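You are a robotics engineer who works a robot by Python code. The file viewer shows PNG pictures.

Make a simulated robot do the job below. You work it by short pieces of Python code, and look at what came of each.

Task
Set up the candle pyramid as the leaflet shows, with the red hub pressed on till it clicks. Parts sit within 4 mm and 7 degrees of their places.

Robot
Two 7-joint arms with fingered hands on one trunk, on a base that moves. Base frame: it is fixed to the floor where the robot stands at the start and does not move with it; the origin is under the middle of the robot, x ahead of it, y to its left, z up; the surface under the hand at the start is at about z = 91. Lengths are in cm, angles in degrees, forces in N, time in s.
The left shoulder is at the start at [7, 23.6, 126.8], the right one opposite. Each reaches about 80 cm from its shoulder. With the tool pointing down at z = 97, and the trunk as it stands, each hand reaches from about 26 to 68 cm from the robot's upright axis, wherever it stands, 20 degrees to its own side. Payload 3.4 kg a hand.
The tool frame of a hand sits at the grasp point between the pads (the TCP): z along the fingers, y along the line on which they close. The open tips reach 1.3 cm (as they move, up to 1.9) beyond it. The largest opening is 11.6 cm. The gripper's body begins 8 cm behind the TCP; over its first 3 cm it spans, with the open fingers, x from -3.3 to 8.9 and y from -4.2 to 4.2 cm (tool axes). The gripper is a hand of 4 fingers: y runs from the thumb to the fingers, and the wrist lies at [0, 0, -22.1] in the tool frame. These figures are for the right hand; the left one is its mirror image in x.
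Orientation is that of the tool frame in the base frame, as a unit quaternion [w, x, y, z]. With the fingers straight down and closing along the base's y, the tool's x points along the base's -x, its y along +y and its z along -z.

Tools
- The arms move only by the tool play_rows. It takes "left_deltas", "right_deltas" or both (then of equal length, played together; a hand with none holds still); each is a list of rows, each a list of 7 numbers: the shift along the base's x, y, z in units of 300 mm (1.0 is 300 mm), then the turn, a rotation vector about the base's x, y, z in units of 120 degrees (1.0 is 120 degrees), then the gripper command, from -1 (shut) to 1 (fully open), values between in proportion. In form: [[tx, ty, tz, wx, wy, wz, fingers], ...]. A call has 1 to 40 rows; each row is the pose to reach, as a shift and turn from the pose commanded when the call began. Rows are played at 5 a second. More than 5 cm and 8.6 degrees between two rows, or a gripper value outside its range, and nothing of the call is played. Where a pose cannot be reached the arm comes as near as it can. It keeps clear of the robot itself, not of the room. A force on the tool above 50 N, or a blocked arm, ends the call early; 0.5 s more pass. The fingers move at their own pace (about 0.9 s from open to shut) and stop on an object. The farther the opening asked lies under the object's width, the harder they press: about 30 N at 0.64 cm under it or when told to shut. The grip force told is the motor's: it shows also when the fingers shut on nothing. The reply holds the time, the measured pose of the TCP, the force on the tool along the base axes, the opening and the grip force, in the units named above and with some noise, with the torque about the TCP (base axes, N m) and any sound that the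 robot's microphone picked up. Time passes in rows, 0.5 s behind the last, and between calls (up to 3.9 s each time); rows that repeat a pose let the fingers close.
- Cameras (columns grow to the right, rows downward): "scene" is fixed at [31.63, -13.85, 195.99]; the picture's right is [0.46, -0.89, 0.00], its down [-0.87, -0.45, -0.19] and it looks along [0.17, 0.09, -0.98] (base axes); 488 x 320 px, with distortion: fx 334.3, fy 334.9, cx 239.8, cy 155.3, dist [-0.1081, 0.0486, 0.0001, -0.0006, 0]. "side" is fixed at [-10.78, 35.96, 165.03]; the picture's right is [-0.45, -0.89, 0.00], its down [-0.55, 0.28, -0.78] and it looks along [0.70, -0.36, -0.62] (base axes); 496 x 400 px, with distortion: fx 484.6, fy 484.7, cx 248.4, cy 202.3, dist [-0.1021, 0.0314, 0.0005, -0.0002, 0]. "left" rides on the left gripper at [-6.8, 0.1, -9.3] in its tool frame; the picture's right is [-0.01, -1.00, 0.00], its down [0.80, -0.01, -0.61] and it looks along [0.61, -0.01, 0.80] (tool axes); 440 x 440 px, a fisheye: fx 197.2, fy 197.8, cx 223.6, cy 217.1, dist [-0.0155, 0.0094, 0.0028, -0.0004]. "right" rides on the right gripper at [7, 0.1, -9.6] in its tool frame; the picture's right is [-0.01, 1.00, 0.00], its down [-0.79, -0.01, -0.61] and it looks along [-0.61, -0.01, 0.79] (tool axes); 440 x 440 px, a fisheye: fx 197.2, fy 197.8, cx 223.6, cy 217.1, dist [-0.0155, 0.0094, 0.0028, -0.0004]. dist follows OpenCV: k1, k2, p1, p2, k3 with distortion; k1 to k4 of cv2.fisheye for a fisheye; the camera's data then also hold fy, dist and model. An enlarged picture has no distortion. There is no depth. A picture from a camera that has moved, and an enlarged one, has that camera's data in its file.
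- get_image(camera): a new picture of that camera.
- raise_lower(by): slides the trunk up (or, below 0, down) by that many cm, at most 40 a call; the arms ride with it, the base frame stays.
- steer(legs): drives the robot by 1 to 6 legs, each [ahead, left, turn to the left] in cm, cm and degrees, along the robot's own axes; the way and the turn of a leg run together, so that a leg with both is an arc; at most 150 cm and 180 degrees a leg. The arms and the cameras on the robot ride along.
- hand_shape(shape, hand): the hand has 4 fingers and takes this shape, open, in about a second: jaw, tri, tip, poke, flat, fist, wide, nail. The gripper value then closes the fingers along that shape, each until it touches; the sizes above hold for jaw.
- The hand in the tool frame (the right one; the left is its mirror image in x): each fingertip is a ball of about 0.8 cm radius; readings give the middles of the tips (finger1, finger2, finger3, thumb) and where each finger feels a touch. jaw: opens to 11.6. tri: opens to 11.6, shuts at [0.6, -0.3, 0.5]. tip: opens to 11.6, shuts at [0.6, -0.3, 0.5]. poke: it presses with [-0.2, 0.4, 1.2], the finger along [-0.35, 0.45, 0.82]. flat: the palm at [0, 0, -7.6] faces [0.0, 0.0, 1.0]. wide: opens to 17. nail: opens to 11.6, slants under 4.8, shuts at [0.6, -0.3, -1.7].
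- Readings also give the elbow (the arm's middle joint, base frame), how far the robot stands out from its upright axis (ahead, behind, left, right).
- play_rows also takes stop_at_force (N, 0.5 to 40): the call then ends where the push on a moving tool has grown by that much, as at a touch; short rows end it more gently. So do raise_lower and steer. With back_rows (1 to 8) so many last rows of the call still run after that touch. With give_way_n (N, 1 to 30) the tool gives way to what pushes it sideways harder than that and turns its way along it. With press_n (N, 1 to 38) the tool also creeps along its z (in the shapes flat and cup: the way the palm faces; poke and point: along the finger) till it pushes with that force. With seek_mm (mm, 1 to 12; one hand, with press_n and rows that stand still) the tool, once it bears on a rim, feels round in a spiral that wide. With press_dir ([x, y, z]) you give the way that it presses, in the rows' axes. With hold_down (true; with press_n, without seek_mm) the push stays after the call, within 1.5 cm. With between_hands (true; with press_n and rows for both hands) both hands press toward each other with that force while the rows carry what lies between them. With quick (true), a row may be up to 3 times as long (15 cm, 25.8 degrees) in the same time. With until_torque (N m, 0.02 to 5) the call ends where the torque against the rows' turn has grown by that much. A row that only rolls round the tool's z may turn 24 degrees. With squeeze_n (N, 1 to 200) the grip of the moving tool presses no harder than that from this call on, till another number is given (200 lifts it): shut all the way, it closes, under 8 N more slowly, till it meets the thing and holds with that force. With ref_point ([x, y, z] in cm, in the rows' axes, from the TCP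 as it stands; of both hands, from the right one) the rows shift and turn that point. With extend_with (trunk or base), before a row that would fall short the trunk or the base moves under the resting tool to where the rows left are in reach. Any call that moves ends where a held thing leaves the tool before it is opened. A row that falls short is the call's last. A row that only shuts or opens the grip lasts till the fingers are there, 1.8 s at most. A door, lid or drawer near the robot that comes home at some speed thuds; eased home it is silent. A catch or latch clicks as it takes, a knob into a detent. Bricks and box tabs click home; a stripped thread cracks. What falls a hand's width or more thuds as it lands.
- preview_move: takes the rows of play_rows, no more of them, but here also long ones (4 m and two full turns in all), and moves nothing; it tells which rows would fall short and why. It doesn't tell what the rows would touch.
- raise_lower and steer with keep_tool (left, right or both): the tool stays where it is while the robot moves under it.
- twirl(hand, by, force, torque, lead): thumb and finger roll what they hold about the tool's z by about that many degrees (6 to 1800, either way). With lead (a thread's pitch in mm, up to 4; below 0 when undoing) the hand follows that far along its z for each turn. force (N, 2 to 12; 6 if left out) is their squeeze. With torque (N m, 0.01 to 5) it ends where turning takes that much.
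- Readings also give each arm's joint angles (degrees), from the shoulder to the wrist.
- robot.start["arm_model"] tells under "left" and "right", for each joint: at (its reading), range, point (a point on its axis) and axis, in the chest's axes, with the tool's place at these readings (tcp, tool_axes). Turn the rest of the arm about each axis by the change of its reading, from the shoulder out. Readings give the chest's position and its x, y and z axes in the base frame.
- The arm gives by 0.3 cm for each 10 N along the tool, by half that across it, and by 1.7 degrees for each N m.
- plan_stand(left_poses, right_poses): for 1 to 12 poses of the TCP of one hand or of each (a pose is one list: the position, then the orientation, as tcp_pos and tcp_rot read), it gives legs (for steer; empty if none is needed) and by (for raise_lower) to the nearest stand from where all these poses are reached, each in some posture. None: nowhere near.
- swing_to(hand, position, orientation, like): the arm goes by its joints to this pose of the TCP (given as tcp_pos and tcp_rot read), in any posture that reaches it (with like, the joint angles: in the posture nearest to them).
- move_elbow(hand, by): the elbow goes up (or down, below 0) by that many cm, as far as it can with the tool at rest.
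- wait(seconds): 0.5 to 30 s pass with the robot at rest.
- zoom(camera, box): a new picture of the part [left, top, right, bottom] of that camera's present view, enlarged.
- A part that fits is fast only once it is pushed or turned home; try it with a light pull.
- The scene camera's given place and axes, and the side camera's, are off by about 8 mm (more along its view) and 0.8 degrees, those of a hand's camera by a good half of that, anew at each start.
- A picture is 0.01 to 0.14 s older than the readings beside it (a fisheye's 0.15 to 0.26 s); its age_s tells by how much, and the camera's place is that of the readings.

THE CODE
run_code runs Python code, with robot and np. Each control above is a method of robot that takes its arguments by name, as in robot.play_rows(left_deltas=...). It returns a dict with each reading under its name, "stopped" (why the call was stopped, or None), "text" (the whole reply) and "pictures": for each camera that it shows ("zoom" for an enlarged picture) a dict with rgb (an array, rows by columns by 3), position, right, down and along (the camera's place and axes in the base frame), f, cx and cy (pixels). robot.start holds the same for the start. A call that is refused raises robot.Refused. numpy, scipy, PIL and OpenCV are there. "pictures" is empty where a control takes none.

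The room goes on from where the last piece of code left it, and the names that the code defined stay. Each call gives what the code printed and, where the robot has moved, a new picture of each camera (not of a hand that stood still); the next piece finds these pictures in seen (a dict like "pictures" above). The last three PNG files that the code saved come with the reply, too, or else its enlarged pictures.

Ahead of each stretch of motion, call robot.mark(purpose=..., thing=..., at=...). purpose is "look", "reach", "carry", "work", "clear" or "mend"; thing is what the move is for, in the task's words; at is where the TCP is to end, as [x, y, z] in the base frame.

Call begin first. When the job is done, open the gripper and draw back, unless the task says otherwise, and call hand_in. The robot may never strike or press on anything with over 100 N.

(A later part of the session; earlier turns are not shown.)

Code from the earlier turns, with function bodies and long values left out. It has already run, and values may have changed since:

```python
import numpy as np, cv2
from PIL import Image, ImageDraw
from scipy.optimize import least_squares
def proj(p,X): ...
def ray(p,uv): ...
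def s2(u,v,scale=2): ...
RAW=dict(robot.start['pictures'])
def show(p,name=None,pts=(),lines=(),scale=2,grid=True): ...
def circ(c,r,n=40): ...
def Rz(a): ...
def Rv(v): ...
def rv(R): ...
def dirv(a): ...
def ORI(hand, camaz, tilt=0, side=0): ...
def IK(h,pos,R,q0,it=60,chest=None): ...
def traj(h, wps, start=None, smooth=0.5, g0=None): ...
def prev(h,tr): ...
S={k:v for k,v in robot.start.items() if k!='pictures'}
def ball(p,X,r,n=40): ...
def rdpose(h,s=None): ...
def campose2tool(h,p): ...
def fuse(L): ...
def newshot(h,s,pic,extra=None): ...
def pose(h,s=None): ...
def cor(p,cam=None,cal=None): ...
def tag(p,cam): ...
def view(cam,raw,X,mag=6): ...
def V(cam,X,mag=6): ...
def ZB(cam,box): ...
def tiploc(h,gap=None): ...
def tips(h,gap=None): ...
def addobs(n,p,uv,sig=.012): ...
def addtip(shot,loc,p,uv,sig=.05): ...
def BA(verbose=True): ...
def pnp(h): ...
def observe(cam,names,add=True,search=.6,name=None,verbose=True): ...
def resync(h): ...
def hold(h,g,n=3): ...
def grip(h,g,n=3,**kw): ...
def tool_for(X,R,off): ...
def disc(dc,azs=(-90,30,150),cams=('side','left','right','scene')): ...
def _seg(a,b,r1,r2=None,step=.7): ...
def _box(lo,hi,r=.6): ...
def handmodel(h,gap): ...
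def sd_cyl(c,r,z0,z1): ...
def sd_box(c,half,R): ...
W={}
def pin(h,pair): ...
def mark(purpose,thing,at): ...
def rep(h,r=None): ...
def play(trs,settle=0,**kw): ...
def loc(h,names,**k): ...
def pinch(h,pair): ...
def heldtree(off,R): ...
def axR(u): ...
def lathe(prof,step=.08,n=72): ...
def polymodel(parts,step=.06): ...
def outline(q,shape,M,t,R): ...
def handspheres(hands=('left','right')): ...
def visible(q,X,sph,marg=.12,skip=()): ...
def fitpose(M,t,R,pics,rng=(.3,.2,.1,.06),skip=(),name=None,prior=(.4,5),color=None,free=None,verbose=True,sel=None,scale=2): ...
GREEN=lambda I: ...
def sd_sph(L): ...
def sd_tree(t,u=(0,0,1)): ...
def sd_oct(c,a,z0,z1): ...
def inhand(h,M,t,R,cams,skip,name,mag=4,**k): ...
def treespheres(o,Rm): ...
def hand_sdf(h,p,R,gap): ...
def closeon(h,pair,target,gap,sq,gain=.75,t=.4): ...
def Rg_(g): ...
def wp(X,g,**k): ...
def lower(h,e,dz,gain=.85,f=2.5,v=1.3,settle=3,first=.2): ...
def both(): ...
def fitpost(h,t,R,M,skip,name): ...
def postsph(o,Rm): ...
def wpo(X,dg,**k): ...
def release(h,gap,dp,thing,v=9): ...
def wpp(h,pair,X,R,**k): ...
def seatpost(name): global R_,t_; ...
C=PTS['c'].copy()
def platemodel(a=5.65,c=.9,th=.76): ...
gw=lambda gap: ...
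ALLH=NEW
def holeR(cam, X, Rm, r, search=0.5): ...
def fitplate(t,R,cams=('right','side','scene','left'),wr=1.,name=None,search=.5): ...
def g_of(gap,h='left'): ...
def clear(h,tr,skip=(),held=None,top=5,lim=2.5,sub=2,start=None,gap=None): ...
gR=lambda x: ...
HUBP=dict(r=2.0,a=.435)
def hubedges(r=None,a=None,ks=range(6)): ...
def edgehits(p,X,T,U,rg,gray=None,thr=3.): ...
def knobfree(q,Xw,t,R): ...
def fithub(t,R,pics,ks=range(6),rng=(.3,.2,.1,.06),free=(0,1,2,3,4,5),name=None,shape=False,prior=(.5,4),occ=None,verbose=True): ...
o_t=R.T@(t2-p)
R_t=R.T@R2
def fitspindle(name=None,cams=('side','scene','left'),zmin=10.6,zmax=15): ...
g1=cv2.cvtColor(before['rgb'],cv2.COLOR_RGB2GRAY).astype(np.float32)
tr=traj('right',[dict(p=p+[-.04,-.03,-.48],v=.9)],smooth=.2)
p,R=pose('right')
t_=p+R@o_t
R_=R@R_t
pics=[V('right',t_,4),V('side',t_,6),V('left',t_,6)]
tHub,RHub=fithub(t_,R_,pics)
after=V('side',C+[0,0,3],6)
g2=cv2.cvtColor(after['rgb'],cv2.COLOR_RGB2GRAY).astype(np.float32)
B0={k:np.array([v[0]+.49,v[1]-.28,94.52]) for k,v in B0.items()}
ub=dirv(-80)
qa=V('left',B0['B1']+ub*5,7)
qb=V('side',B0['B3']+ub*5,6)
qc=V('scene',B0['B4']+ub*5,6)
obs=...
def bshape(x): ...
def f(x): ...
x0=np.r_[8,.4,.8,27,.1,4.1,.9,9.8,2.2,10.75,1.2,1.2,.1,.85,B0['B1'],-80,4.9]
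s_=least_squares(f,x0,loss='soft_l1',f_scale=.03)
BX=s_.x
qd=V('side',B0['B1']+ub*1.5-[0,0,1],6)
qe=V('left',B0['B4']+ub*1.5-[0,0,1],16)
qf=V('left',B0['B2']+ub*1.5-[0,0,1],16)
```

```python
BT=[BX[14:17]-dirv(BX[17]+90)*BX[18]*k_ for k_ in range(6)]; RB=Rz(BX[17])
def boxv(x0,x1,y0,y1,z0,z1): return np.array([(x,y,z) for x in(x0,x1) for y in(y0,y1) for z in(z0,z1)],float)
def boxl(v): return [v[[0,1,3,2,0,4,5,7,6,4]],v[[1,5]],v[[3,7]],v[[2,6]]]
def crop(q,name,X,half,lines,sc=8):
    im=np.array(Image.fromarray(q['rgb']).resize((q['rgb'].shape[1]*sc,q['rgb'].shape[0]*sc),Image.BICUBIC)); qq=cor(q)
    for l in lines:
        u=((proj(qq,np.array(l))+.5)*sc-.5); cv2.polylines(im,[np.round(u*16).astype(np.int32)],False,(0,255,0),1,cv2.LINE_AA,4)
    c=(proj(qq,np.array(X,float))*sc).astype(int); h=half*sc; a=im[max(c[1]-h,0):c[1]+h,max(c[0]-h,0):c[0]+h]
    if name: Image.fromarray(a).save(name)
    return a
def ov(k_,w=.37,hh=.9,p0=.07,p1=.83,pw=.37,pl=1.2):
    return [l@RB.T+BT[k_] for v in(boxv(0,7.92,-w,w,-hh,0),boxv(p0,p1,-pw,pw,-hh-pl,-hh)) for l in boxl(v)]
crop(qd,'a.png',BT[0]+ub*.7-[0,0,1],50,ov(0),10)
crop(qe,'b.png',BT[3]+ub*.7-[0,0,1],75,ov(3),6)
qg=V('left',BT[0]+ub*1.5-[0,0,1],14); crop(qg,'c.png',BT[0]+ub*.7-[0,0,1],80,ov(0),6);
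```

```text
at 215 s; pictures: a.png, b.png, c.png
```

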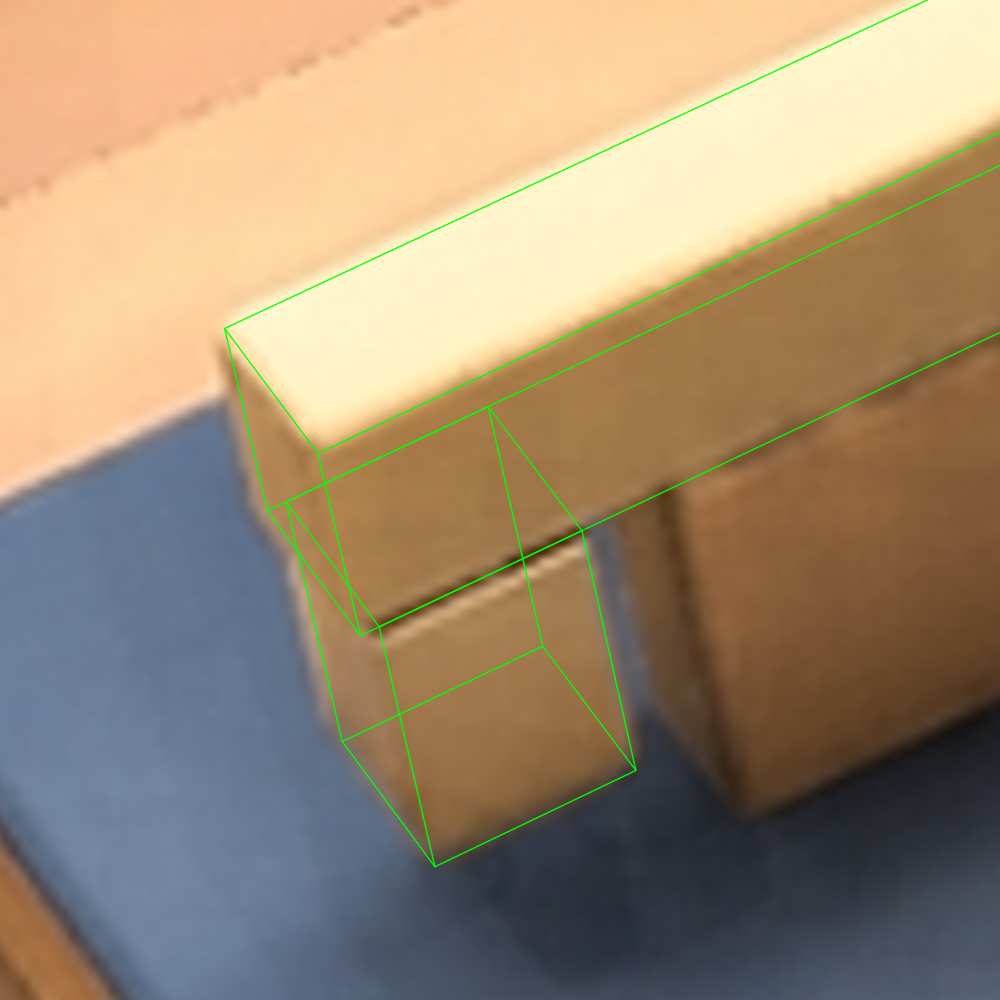

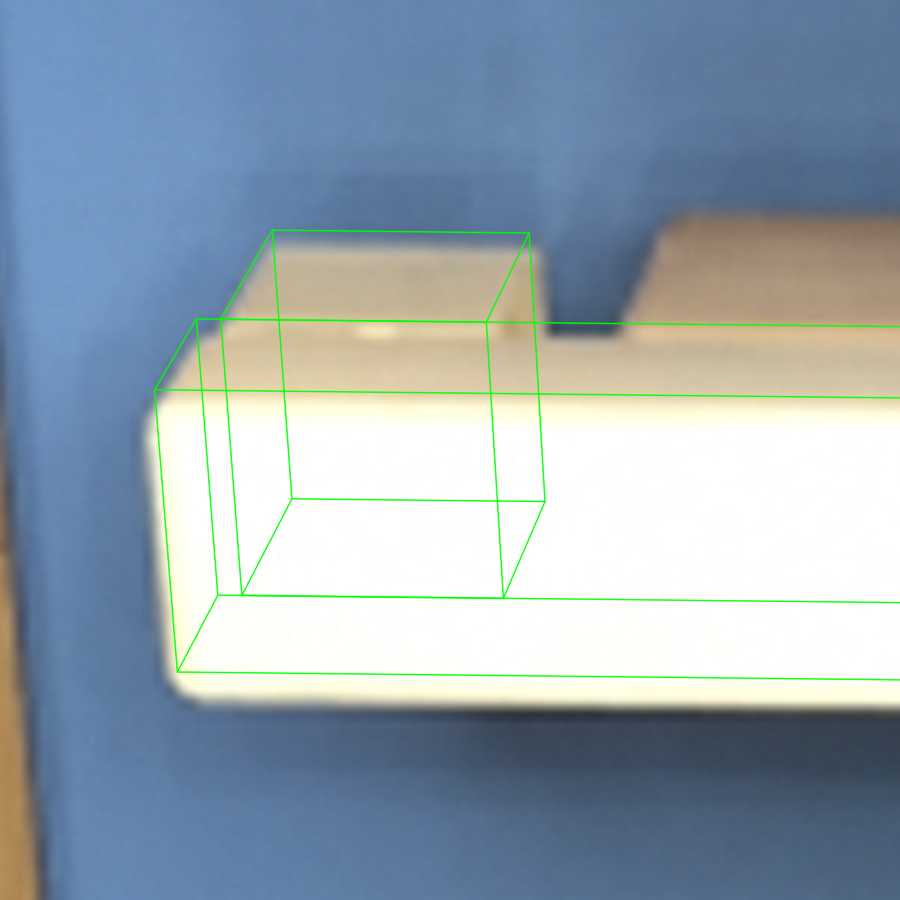

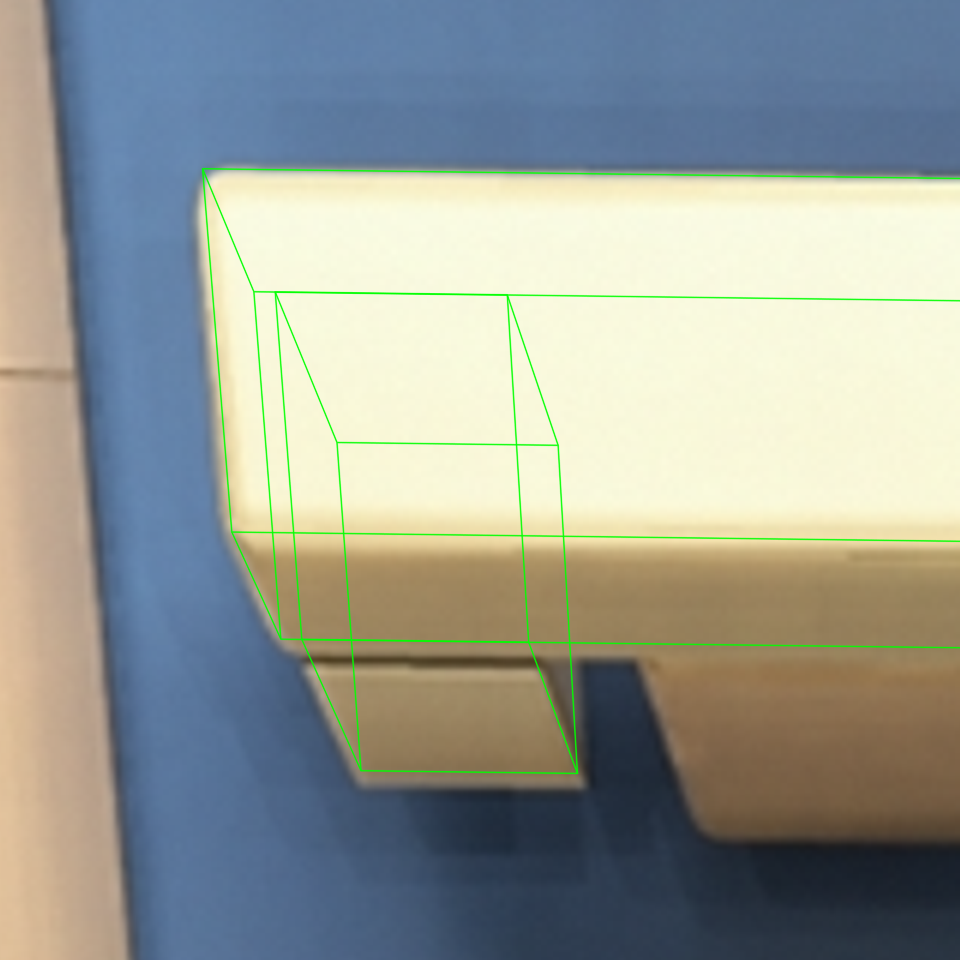

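```python
HC=np.array([53.2,2.42,110.37])
W['hub']=sd_cyl(HC,3.0,108.6,110.37); W['knob']=sd_cyl(HC,.69,110,113.15)
p,R=pose('right'); Po=HC+dirv(262)*16.5+[0,0,4.9]; Ro=ORI('right',262,10)
t1=hold('right',gR(7),2)
t2=traj('right',[dict(p=p+[0,0,2.8],v=8),dict(p=Po,R=Ro,g=gR(10),v=15)],g0=gR(7))
clear('right',t2,start=(p,R)); pr_=prev('right',t1+t2)
if 'every row is in reach' in pr_['text']:
    mark('clear','red hub',Po); r=play({'right':t1+t2}); both()
    pics=[V('right',HC,6),V('side',HC,6),V('left',HC,6),V('scene',HC,6)]
    tHub,RHub=fithub(tHub,RHub,pics,name='a.png')
    for q in pics: fithub(tHub,RHub,[q],prior=(.3,1))
    show(pics[0],'b.png')
```

```text
clearance (10 rows): B/hub 0.9@0, A/hub 0.9@0, A/Pfr 2.5@0
12 rows; every row is in reach
t 219.3 right stopped:  | pos [50.95, -13.9, 115.23] F [0.2, -0.1, -0.6] T [0.01, -0.02, -0.01] gap 9.87 grip 0.1
  q [90.7, 39.5, -73.6, 91.4, -84.2, 97.8, 61.3] elbow [29.94, -38.68, 128.2] chest z 127.22
  est [ 50.949 -13.889 115.232] est-aim [ 0.045  0.03  -0.038] rot err [ 0.159 -0.148 -0.209]
pnp right 8 [-0.043 -0.014  0.035 -0.007  0.068 -0.026] max res 0.3
  located [ 50.906 -13.903 115.267] -aim [ 0.003  0.017 -0.003] [ 0.152 -0.081 -0.235]
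pnp left 5 [-0.067  0.04   0.101 -0.016  0.054 -0.011] max res 0.4
  located [ 47.036  21.099 113.933] -aim [ 0.036  0.099 -0.067] [-0.207 -0.103  0.209]
hub [ 53.203   2.455 110.372] axis [0.001 0.001 1.   ] yaw 24.57 r,a 1.997 0.425 n [120, 120, 120, 144] med [0.009, 0.016, 0.019, 0.005]
hub [ 53.222   2.485 110.358] axis [0.001 0.002 1.   ] yaw 24.39 r,a 1.997 0.425 n [120] med [0.006]
hub [ 53.14    2.453 110.428] axis [ 0.001 -0.002  1.   ] yaw 24.50 r,a 1.997 0.425 n [120] med [0.003]
hub [ 53.186   2.483 110.377] axis [-0.004 -0.003  1.   ] yaw 24.75 r,a 1.997 0.425 n [120] med [0.008]
hub [ 53.189   2.444 110.441] axis [-0.001  0.004  1.   ] yaw 24.47 r,a 1.997 0.425 n [144] med [0.004]
at 219 s; pictures: scene, right, side, a.png, b.png
```

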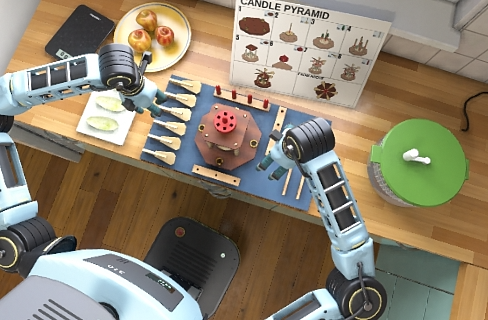

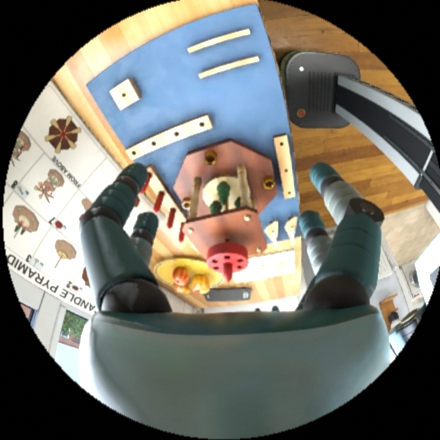

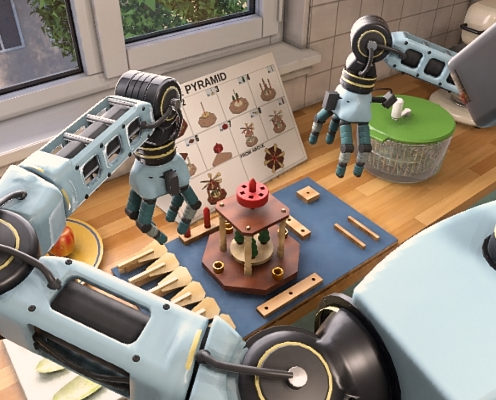

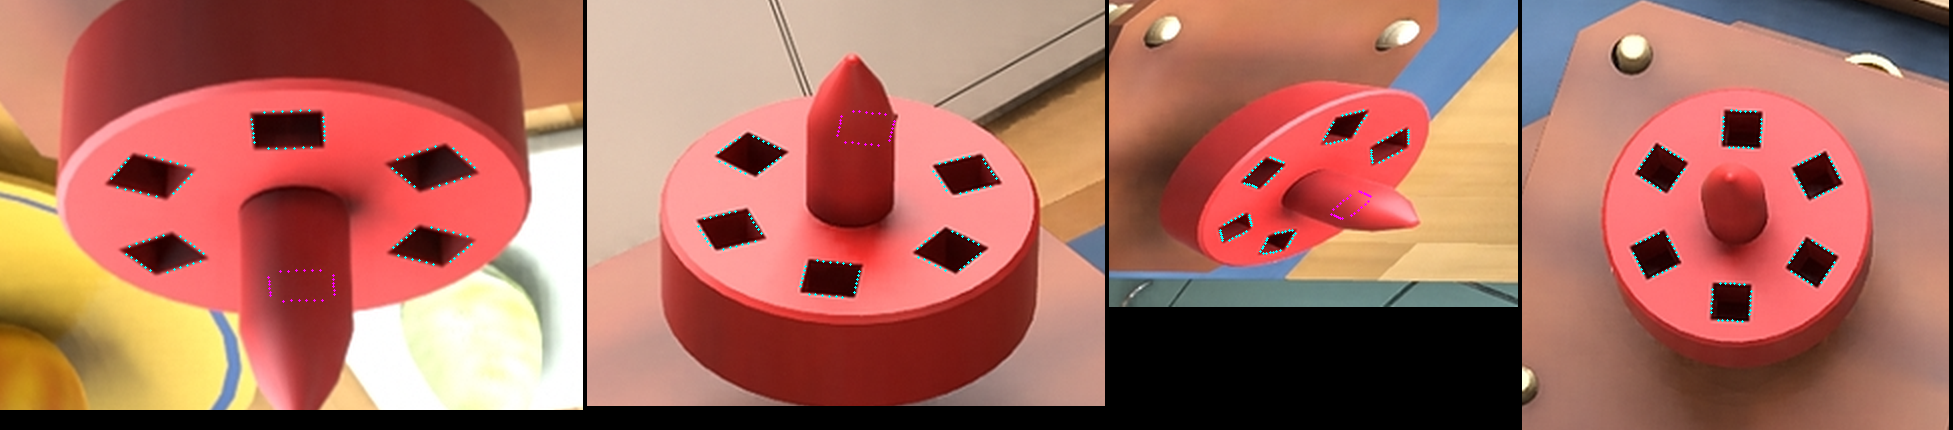

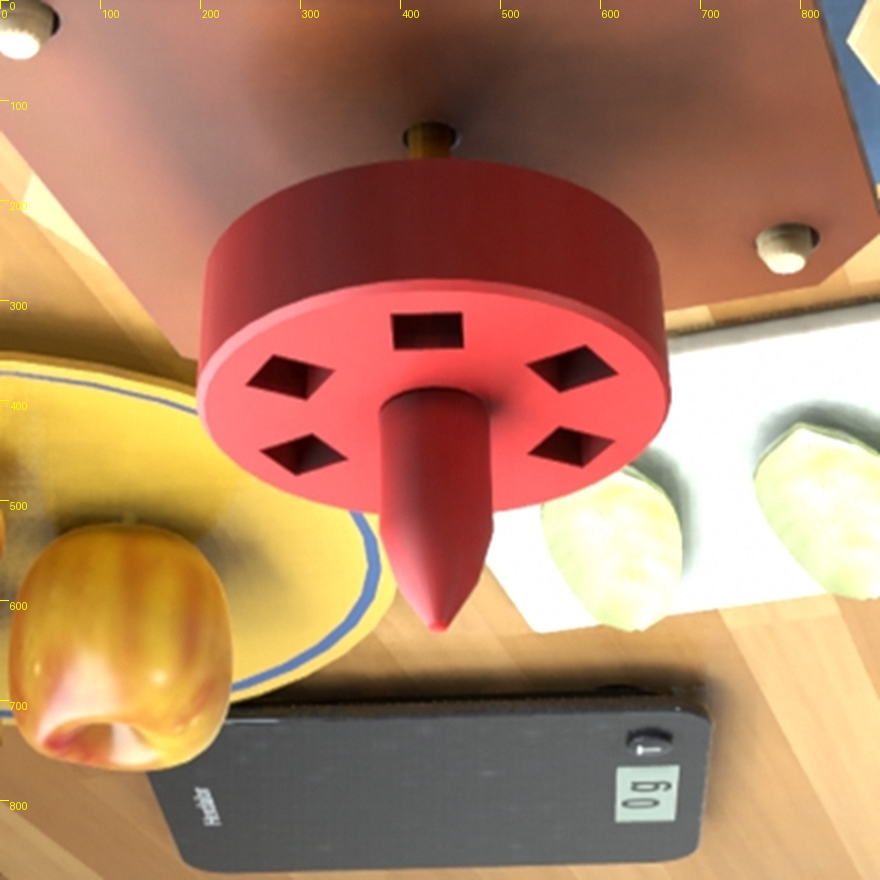

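```python
if '_cor0' not in globals(): _cor0=cor
def cor(p,*a,**k): return p['q'] if 'q' in p else _cor0(p,*a,**k)
BP=dict(s0=-.02,s1=7.94,w=.39,h=.85,p0=.05,p1=.85,pw=.39,pb=2.06,phi=27.9,z0=.02,th=.22,r0=4.06,u0=.865,r1=9.67,u1=2.1,r2=10.65,u2=1.19)
def bladeparts(B=None):
    B=B or BP; Rp_=Rv([B['phi'],0,0])
    pad=np.array([(s,u*sg,z) for s,u in((B['r0'],B['u0']),(B['r1'],B['u1']),(B['r2'],B['u2'])) for sg in(1,-1) for z in(B['z0'],B['z0']-B['th'])])@Rp_.T+[0,0,-.445]
    return [boxv(B['s0'],B['s1'],-B['w'],B['w'],-B['h'],0),boxv(B['p0'],B['p1'],-B['pw'],B['pw'],-B['pb'],-B['h']),pad]
BL=polymodel(bladeparts())
def sd_blade(t,R):
    Rp_=R@Rv([27.9,0,0]); c=t+R@[0,0,-.52]
    F=[sd_box(t+R@[3.96,0,-.42],[3.98,.4,.43],R),sd_box(t+R@[.45,0,-1.45],[.4,.4,.6],R)]+[sd_box(c+R@[(a+b)/2,0,0],[(b-a)/2,u,.12],Rp_) for a,b,u in((4.06,5.5,1.15),(5.5,7,1.5),(7,8.5,1.83),(8.5,10.1,2.1),(10.1,10.65,1.6))]
    return lambda P:np.min([f(P) for f in F],0)
def bladesph(o,Rt):
    L=[[s,0,-.42,.5] for s in np.arange(.4,7.8,.5)]+[[.45,0,-1.2,.45],[.45,0,-1.65,.42]]
    Rp_=Rv([27.9,0,0])
    for s in np.arange(4.2,10.7,.45):
        u=np.interp(s,[4.06,9.67,10.65],[.865,2.1,1.19])
        for y in np.linspace(-u+.12,u-.12,7): L.append(list(Rp_@[s,y,0]+[0,0,-.52])+[.16])
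    L=np.array(L); return np.c_[L[:,:3]@Rt.T+o,L[:,3]]
W.pop('blades',None)
BPOSE={}
for i in range(6):
    t=BT[i]; pics=[V('scene',t+ub*5,6),V('left',t+ub*5,6),V('side',t+ub*5,6)]
    def sel(X): return (X[:,2]>-.3)|(X[:,0]>4.05)&(np.abs(X[:,1])>.5)
    t_,R_=fitpose(BL,t,RB,pics[:2] if i>1 else pics,rng=(.15,.1,.06),sel=sel,free=[0,1,2,5],name='a.png' if i==0 else None,prior=(.1,1))
    BPOSE[i]=(t_,R_); W['B%d'%i]=sd_blade(t_,R_); print(i,t_-t,rv(R_@RB.T))
def sd_hand(h):
    v=handspheres((h,)); p,R=pose(h); M=handmodel(h,S[h+'_finger_gap']); e=np.vstack([M['cam'],M['block']]); v=np.vstack([v,np.c_[e[:,:3]@R.T+p,e[:,3]]])
    return lambda P:(np.linalg.norm(P[:,None]-v[None,:,:3],axis=2)-v[None,:,3]).min(1)
W['rhand']=sd_hand('right')
PIN=np.array([2.7,0,-.38]); RBT=Rz(0).T@ORI('left',0,-27)   # tool axes in the blade's frame
def graspB(i):
    t,R=BPOSE[i]; return t+R@PIN,R@RBT
X,Rg=graspB(0); p,R=pose('left')
tr=traj('left',[wpp('left','B',X+[-.5,.3,7],Rg,v=16,w=42),wpp('left','B',X+[0,0,2],Rg,v=12),wpp('left','B',X+[0,0,.25],Rg,v=4)])
clear('left',tr,top=8); prev('left',tr)
```

```text
fit [61.467 28.217 94.742] axis [0. 0. 1.] tilt 0.0 n [168, 236, 195] med [0.013, 0.014, 0.014]
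0 [-0.04   0.011  0.113] [0.    0.    0.006]
fit [56.7   27.366 94.71 ] axis [0. 0. 1.] tilt 0.0 n [170, 278, 246] med [0.012, 0.017, 0.007]
1 [-0.026  0.015  0.081] [ 0.     0.    -0.065]
fit [51.922 26.509 94.72 ] axis [0. 0. 1.] tilt 0.0 n [174, 305] med [0.011, 0.018]
2 [-0.024  0.014  0.091] [ 0.     0.    -0.229]
fit [47.131 25.645 94.662] axis [0. 0. 1.] tilt 0.0 n [179, 248] med [0.013, 0.01]
3 [-0.034  0.006  0.033] [ 0.     0.    -0.158]
fit [42.329 24.802 94.617] axis [0. 0. 1.] tilt 0.0 n [177, 212] med [0.014, 0.008]
4 [-0.056  0.018 -0.011] [ 0.    0.   -0.24]
fit [37.522 23.994 94.597] axis [0. 0. 1.] tilt 0.0 n [179, 98] med [0.012, 0.007]
5 [-0.082  0.066 -0.032] [ 0.     0.    -0.357]
clearance (18 rows): B/fruit 0.1@17, A/B0 0.6@17, B/B0 0.6@16, B/B1 1.2@17, A/B1 1.3@17, palm/fruit 1.4@17, B/mat 1.7@17, block/fruit 2.0@17
18 rows; every row is in reach
at 219 s; pictures: scene, side, a.png
```

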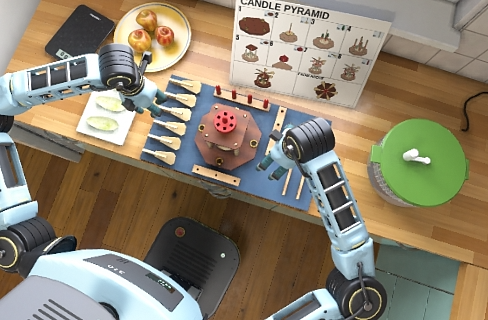

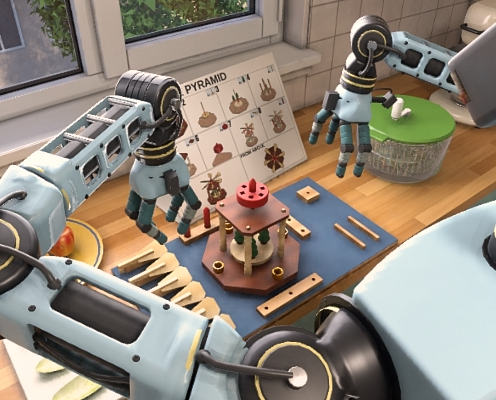

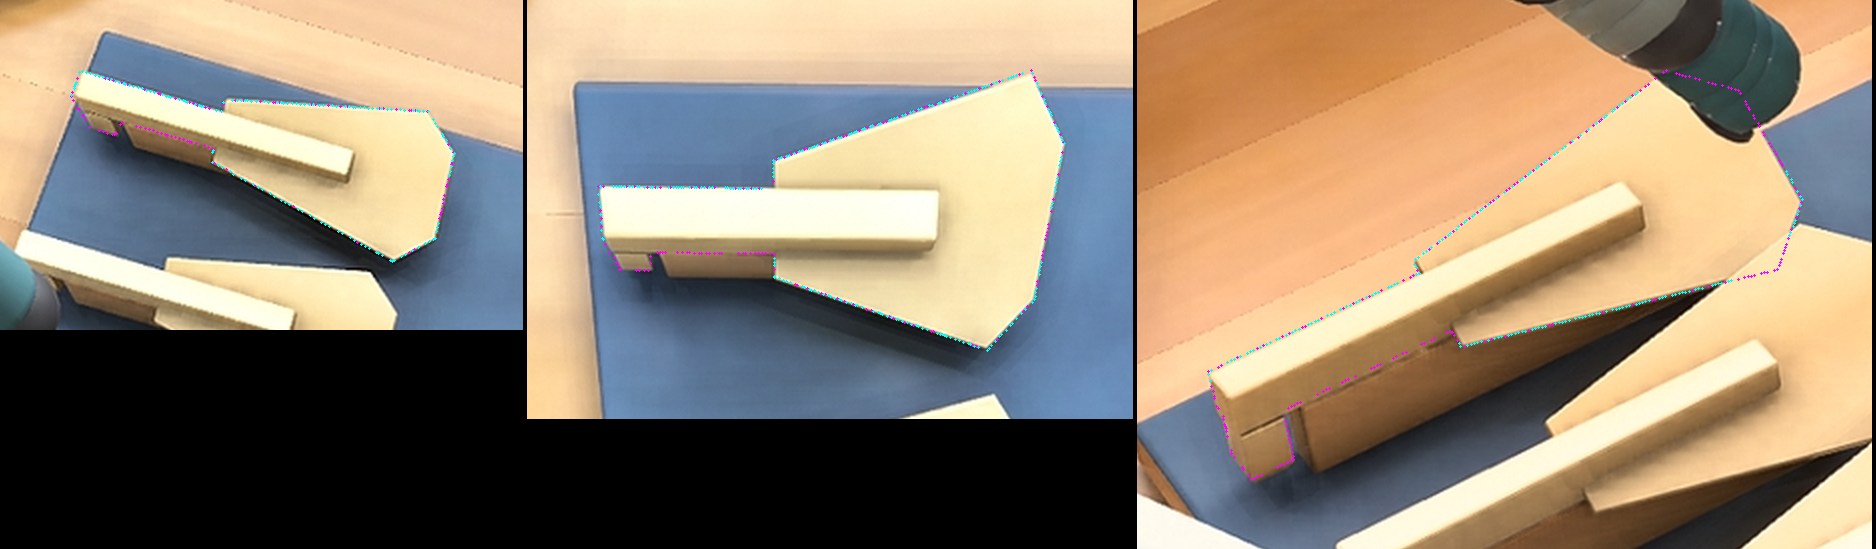

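```python
q=V('scene',[70,40,94],3.5); M=handmodel('left',2.0); p_,R_=tr[-1][:2]
ln=[circ(v[:3]@R_.T+p_,v[3]) for n in('B','block') for v in M[n][::2]]
show(q,'a.png',lines=ln)
q2=V('side',[68,36,96],3.5); show(q2,'b.png',lines=[ball(q2,v[:3]@R_.T+p_,v[3]) for n in('B','block') for v in M[n][::2]])
print([c.cell_contents for c in W['fruit'].__closure__])
```

```text
[array([72.066, 41.119]), 13, 91, 100]
at 219 s; pictures: a.png, b.png
```

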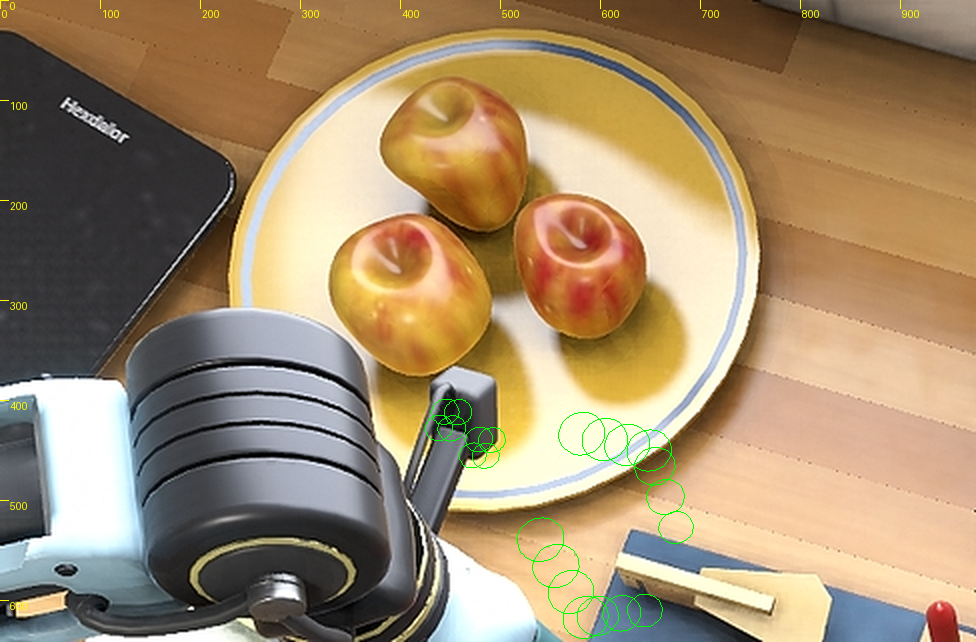

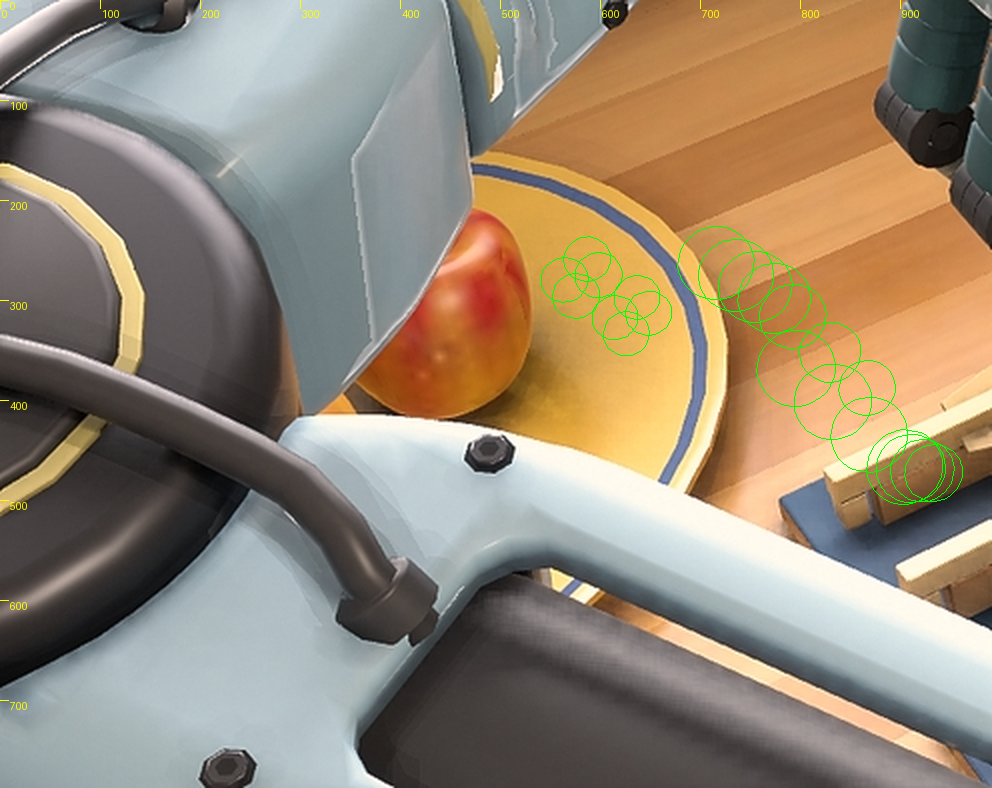

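```python
W['fruit']=(lambda a,b:lambda P:np.minimum(a(P),b(P)))(sd_cyl([72.07,41.1],13,91,94.5),sd_cyl([71,42.5],8.5,91,99.5))
clear('left',tr,top=8)
mark('reach','first blade',tr[-1][0]); r=play({'left':tr},settle=3); loc('left',ALLH)
def selrest(X): return (X[:,2]>-.3)|(X[:,0]>4.05)&(np.abs(X[:,1])>.5)
def seeblade(i,name='a.png'):
    t,R=BPOSE[i]; pics=[V('left',t+ub*4.5,2.6)]
    t_,R_=fitpose(BL,t,R,pics,rng=(.3,.2,.1,.06),sel=selrest,free=[0,1,5],name=name,prior=(.3,2),skip=['B%d'%i,'rhand'])
    print('pinch in blade',R_.T@(pinch('left','B')-t_),'rot',rv(R_.T@pose('left')[1]@RBT.T)); return t_,R_
t_,R_=seeblade(0)
show(V('left',BPOSE[0][0]+ub*2.5,4),'b.png',lines=[ball(RAW['left'],x,.8) for x in tips('left')])
```

```text
clearance (18 rows): A/B0 0.6@17, B/B0 0.6@16, B/B1 1.2@17, A/B1 1.3@17, B/mat 1.7@17, B/fruit 2.5@17
t 223.5 left stopped:  | pos [62.29, 24.22, 95.78] F [0.01, 0.32, -0.04] T [0.01, -0.03, 0.02] gap 2.01 grip 0.1
  q [76.7, 35.3, -87.9, 46.1, -67.0, 70.0, -166.5] elbow [30.46, 36.96, 121.96] chest z 127.29
  est [62.241 24.219 95.811] est-aim [ 0.04   0.099 -0.073] rot err [-0.209 -0.065 -0.158]
pnp left 2 [-0.005 -0.003  0.001  0.013  0.006 -0.004] max res 0.2
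  located [62.236 24.216 95.811] -aim [ 0.035  0.096 -0.073] [-0.196 -0.059 -0.162]
fit [61.58  28.256 94.742] axis [0. 0. 1.] tilt 0.0 n [324] med [0.015]
pinch in blade [ 2.636 -0.036 -0.208] rot [ 0.025 -0.203  0.422]
Traceback (most recent call last):
  File "code121", line 11, in <module>
    show(V('left',BPOSE[0][0]+ub*2.5,4),'b.png',lines=[ball(RAW['left'],x,.8) for x in tips('left')])
                                                       ~~~~^^^^^^^^^^^^^^^^^^
  File "code119", line 3, in cor
    def cor(p,*a,**k): return p['q'] if 'q' in p else _cor0(p,*a,**k)
                                                      ~~~~~^^^^^^^^^^
KeyError: 'cam'
at 224 s; pictures: scene, left, side, a.png
```

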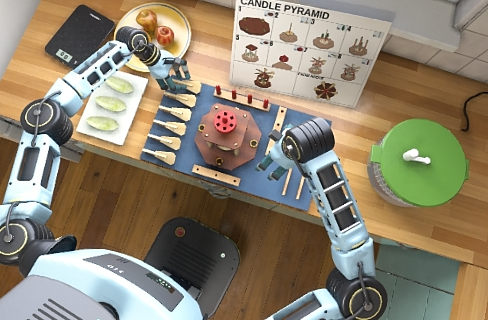

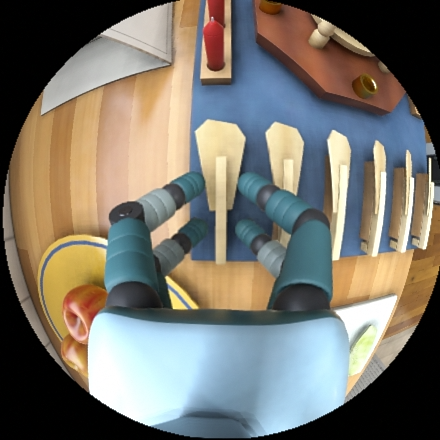

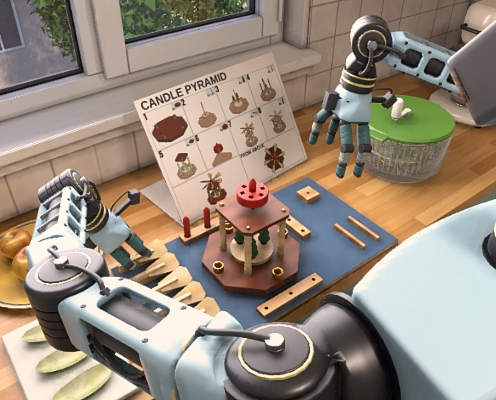

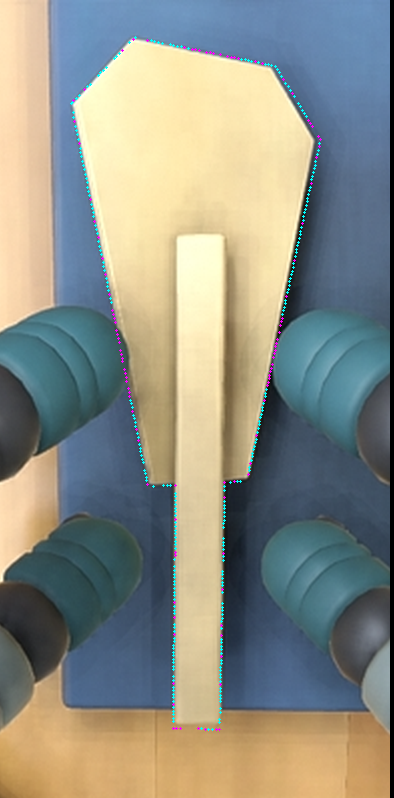

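```python
def seeblade(i,name='a.png'):
    t,R=BPOSE[i]; pics=[V('left',t+ub*4.5,2.6)]
    t_,R_=fitpose(BL,t,R,pics,rng=(.3,.2,.1,.06),sel=selrest,free=[0,1,2,5],name=name,prior=(.15,2),skip=['B%d'%i,'rhand'])
    print('pinch in blade',R_.T@(pinch('left','B')-t_),'rot',rv(R_.T@pose('left')[1]@RBT.T)); return t_,R_
t_,R_=seeblade(0,None)
t_[2]=94.66
r=closeon('left','B',t_+R_@PIN,1.5,7.5)
resync('left')
pics=[V('left',t_+ub*4.5,2.6),V('scene',t_+ub*4.5,6),V('side',t_+ub*4.5,6)]
t_,R_=fitpose(BL,t_,R_,pics[:2],rng=(.3,.2,.1,.06),sel=selrest,name='a.png',prior=(.15,2),skip=['B0','rhand'])
print('pinch in blade',R_.T@(pinch('left','B')-t_),'rot',rv(R_.T@pose('left')[1]@RBT.T))
```

```text
fit [61.585 28.212 94.533] axis [0. 0. 1.] tilt 0.0 n [327] med [0.009]
pinch in blade [ 2.591 -0.041  0.001] rot [ 0.024 -0.203  0.24 ]
t 226.5 left stopped:  | pos [62.18, 23.98, 95.59] F [-0.14, -0.01, 0.17] T [0.03, 0.0, -0.02] gap 0.09 grip 7.2
  q [76.5, 35.0, -87.9, 45.9, -67.0, 69.8, -166.6] elbow [30.26, 37.21, 121.84] chest z 127.29
  | left_touch: [-, [1.89, 0.36, 0.27], [1.8, -0.45, 0.41], -]
  est [62.267 24.114 95.573] est-aim [-0.013 -0.027  0.016] rot err [-0.042 -0.017 -0.014]
  tips [[-1.89, 0.57, 0.51], [1.9, 0.98, 0.3], [1.92, -0.99, 0.33], [-1.93, -0.5, 0.39]]
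fit [61.631 28.172 94.58 ] axis [-0.06   0.01   0.998] tilt 3.5 n [237, 127] med [0.009, 0.014]
pinch in blade [ 2.72  -0.021 -0.289] rot [-3.259  0.802  2.493]
at 227 s; pictures: scene, left, side, a.png
```

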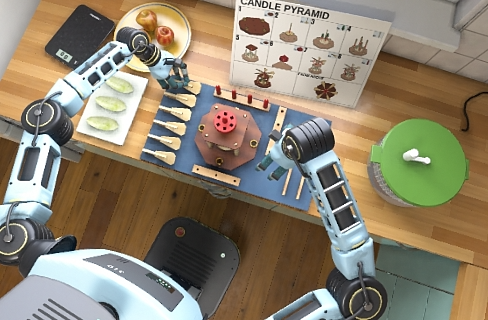

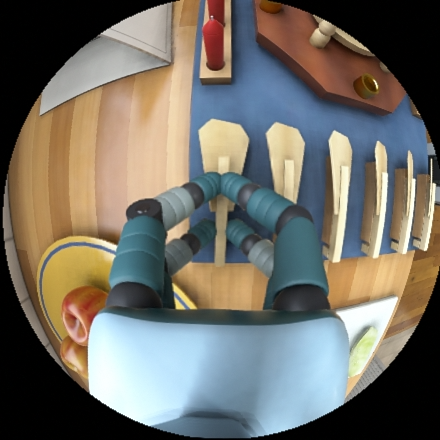

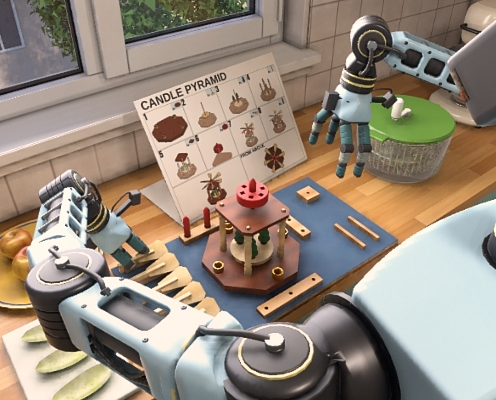

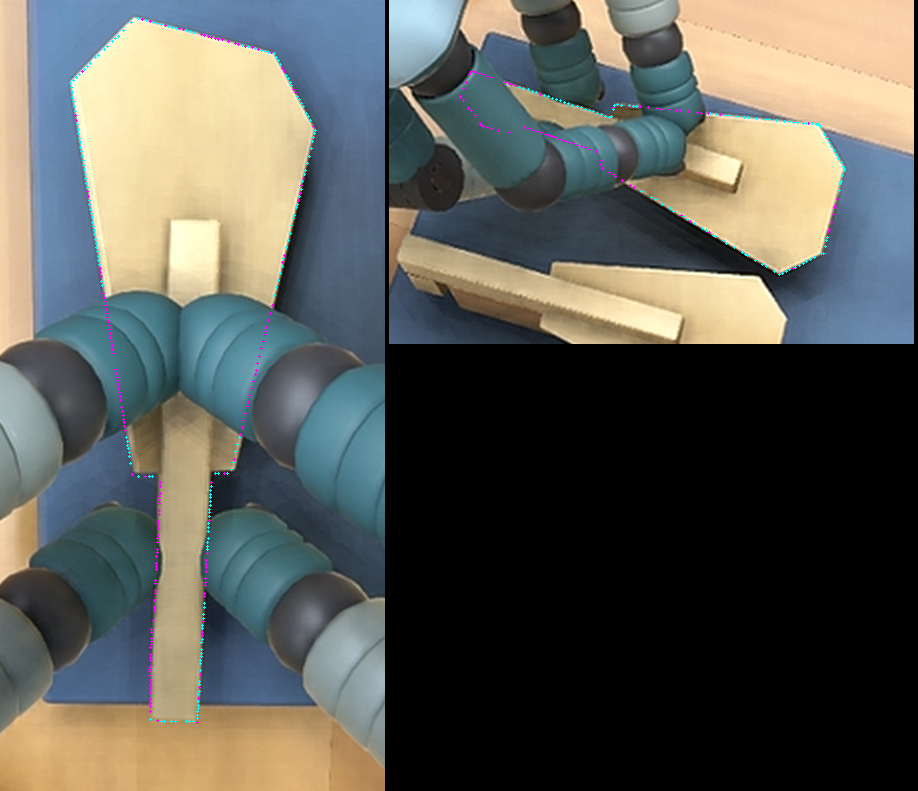

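```python
LC=np.array([BP['p0'],BP['pw'],-BP['pb']])
def holeframe(tH,RH,az):
    yaw=np.degrees(np.arctan2(RH[1,0],RH[0,0])); k=int(round((az-yaw)/60)); Rk=RH@Rz(60*k); return tH+Rk@[HUBP['r'],0,0],Rk,k%6
def bladeat(Hf,c,th):
    # low corner at c (hole frame), tilt th about each axis
    Rb=Hf[1]@Rv(np.array([-1,-1,0.])*th); return Hf[0]+Hf[1]@np.array(c,float)-Rb@LC,Rb
def wpb(tb,Rb,**k):
    R=Rb@R_t.T; return dict(p=tb-R@o_t,R=R,**k)
def setinhand(t_,R_):
    global o_t,R_t
    p,R=pose('left'); o_t=R.T@(t_-p); R_t=R.T@R_
setinhand(t_,R_)
TH=11.
def carryB(i,az,hover=.5):
    Hf=holeframe(tHub,RHub,az); p,R=pose('left'); tb,Rb=bladeat(Hf,[-.275,.275,hover],TH); e=wpb(tb,Rb); pe,Re=e['p'],e['R']
    dr=rv(Re@R.T); Rm=lambda s:Rv(dr*s)@R; up=np.array([0,0,1.])
    p2=p*[1,1,0]+[0,.5,pe[2]-4]; p3=p+(pe-p)*.2; p3[2]=pe[2]+3.4
    return traj('left',[dict(p=p+up*1.5,v=6),dict(p=p2,R=Rm(.3),v=16,w=42),dict(p=p3,R=Rm(.5),v=16,w=42),dict(p=pe+up*3.4,R=Re,v=15,w=42),dict(p=pe+up*1.,v=7),dict(p=pe,v=2.5)],smooth=.6),Hf
tr,Hf=carryB(0,-35)
clear('left',tr,held=bladesph(o_t,R_t),skip=['B0'],top=8,gap=.4); pr_=prev('left',tr)
q=np.array(S['left_joint angles'])
for a,b,g in tr: q,e=IK('left',a,b,q)
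print(q,e)
```

```text
clearance (22 rows): held/mat 0.5@0, held/knob 0.6@19, held/hub 0.6@21, held/B1 0.9@2, B/mat 1.5@0, held/spindle 1.5@21, B/B1 1.6@0, A/B1 1.8@0
22 rows; every row is in reach
[ 122.21    25.227 -124.427   91.648  -59.661   32.949  -67.27 ] 0.0003253009839696872
at 227 s; pictures: scene, side
```

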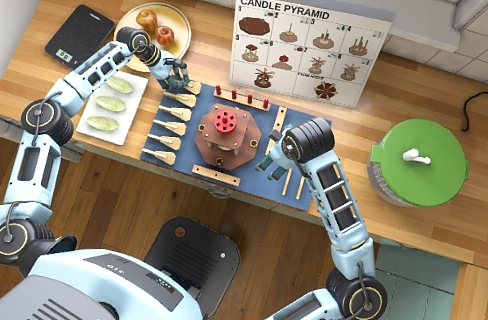

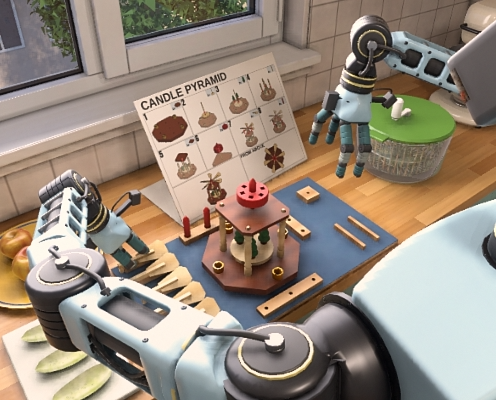

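```python
def seeinhand(name=None):
    p,R=pose('left'); t=p+R@o_t; Rb=R@R_t
    t_,R_=fitpose(BL,t,Rb,[V('left',t+Rb@[4.8,0,0],2.6)],rng=(.4,.3,.2,.1,.06),name=name,prior=(.1,3),skip=list(W))
    print('pinch in blade',R_.T@(pinch('left','B')-t_),'rot',rv(R_.T@R@RBT.T)); return t_,R_
p,R=pose('left'); mark('carry','first blade',tr[-1][0]-[0,0,1.7])
t1=traj('left',[dict(p=p+[0,0,1.2],v=6),dict(p=p+[0,0,3.5],v=10)],smooth=.3)
r=play({'left':t1}); t_,R_=seeinhand('a.png'); d=np.linalg.norm(pinch('left','B')-t_-R_@PIN)
if d<.35 and not r['stopped']:
    setinhand(t_,R_); del W['B0']
    def carryB(az,hover=.6):
        Hf=holeframe(tHub,RHub,az); p,R=pose('left'); tb,Rb=bladeat(Hf,[-.22,.275,hover],TH); e=wpb(tb,Rb); pe,Re=e['p'],e['R']
        dr=rv(Re@R.T); Rm=lambda s:Rv(dr*s)@R; up=np.array([0,0,1.])
        p2=p*[1,1,0]+[0,.5,pe[2]-4]; p3=p+(pe-p)*.2; p3[2]=pe[2]+3.2
        return traj('left',[dict(p=p2,R=Rm(.3),v=16,w=42),dict(p=p3,R=Rm(.5),v=16,w=42),dict(p=pe+up*3.2,R=Re,v=15,w=42),dict(p=pe+up*1.,v=7),dict(p=pe,v=2.5)],smooth=.6),Hf
    tr,Hf=carryB(-35); clear('left',tr,held=bladesph(o_t,R_t),gap=.4)
    r=play({'left':tr},settle=4); both()
    p,R=pose('left'); t_=p+R@o_t; R_=R@R_t
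    show(V('right',Hf[0]+[0,0,1],6),'b.png'); show(V('left',Hf[0],3),'c.png')
```

```text
t 227.8 left stopped:  | pos [62.22, 24.24, 98.89] F [0.0, -0.2, -0.3] T [0.03, 0.04, 0.01] gap 0.09 grip 7.0
  q [79.9, 37.3, -87.5, 50.0, -67.6, 72.4, -163.3] elbow [29.91, 37.75, 123.33] chest z 127.29
  | left_touch: [-, [1.84, 0.38, 0.27], [1.78, -0.47, 0.35], -]
  est [62.194 24.116 99.038] est-aim [-0.035  0.08  -0.081] rot err [ 0.097  0.039 -0.025]
fit [61.61  28.175 98.168] axis [-0.032 -0.028  0.999] tilt 2.4 n [284] med [0.008]
pinch in blade [ 2.653 -0.029 -0.345] rot [-2.    -1.507  2.359]
clearance (20 rows): held/knob 0.6@17, held/hub 0.7@19, held/spindle 1.6@19, held/B1 1.7@0, B/hub 2.0@19
t 233.4 left stopped:  | pos [57.89, -0.02, 114.66] F [-0.11, -0.03, -0.18] T [0.01, 0.01, 0.03] gap 0.12 grip 6.7
  q [100.3, 33.8, -95.5, 95.3, -90.8, 49.1, -55.1] elbow [31.06, 36.36, 131.48] chest z 127.46
  | left_touch: [-, [1.95, 0.34, 0.28], [1.76, -0.44, 0.38], -]
  est [ 57.8     0.033 114.692] est-aim [ 0.039  0.064 -0.014] rot err [-0.1    0.102  0.014]
pnp right 8 [ 0.02   0.035  0.025  0.051  0.033 -0.049] max res 0.4
  located [ 50.865 -13.862 115.256] -aim [-0.039  0.057 -0.014] [ 0.213 -0.149 -0.248]
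pnp left 1 [-0.005 -0.038  0.023 -0.128 -0.008 -0.04 ] max res 0.2
  located [ 57.795  -0.005 114.715] -aim [0.033 0.026 0.009] [-0.228  0.095 -0.026]
at 233 s; pictures: scene, left, side, a.png, b.png, c.png
```

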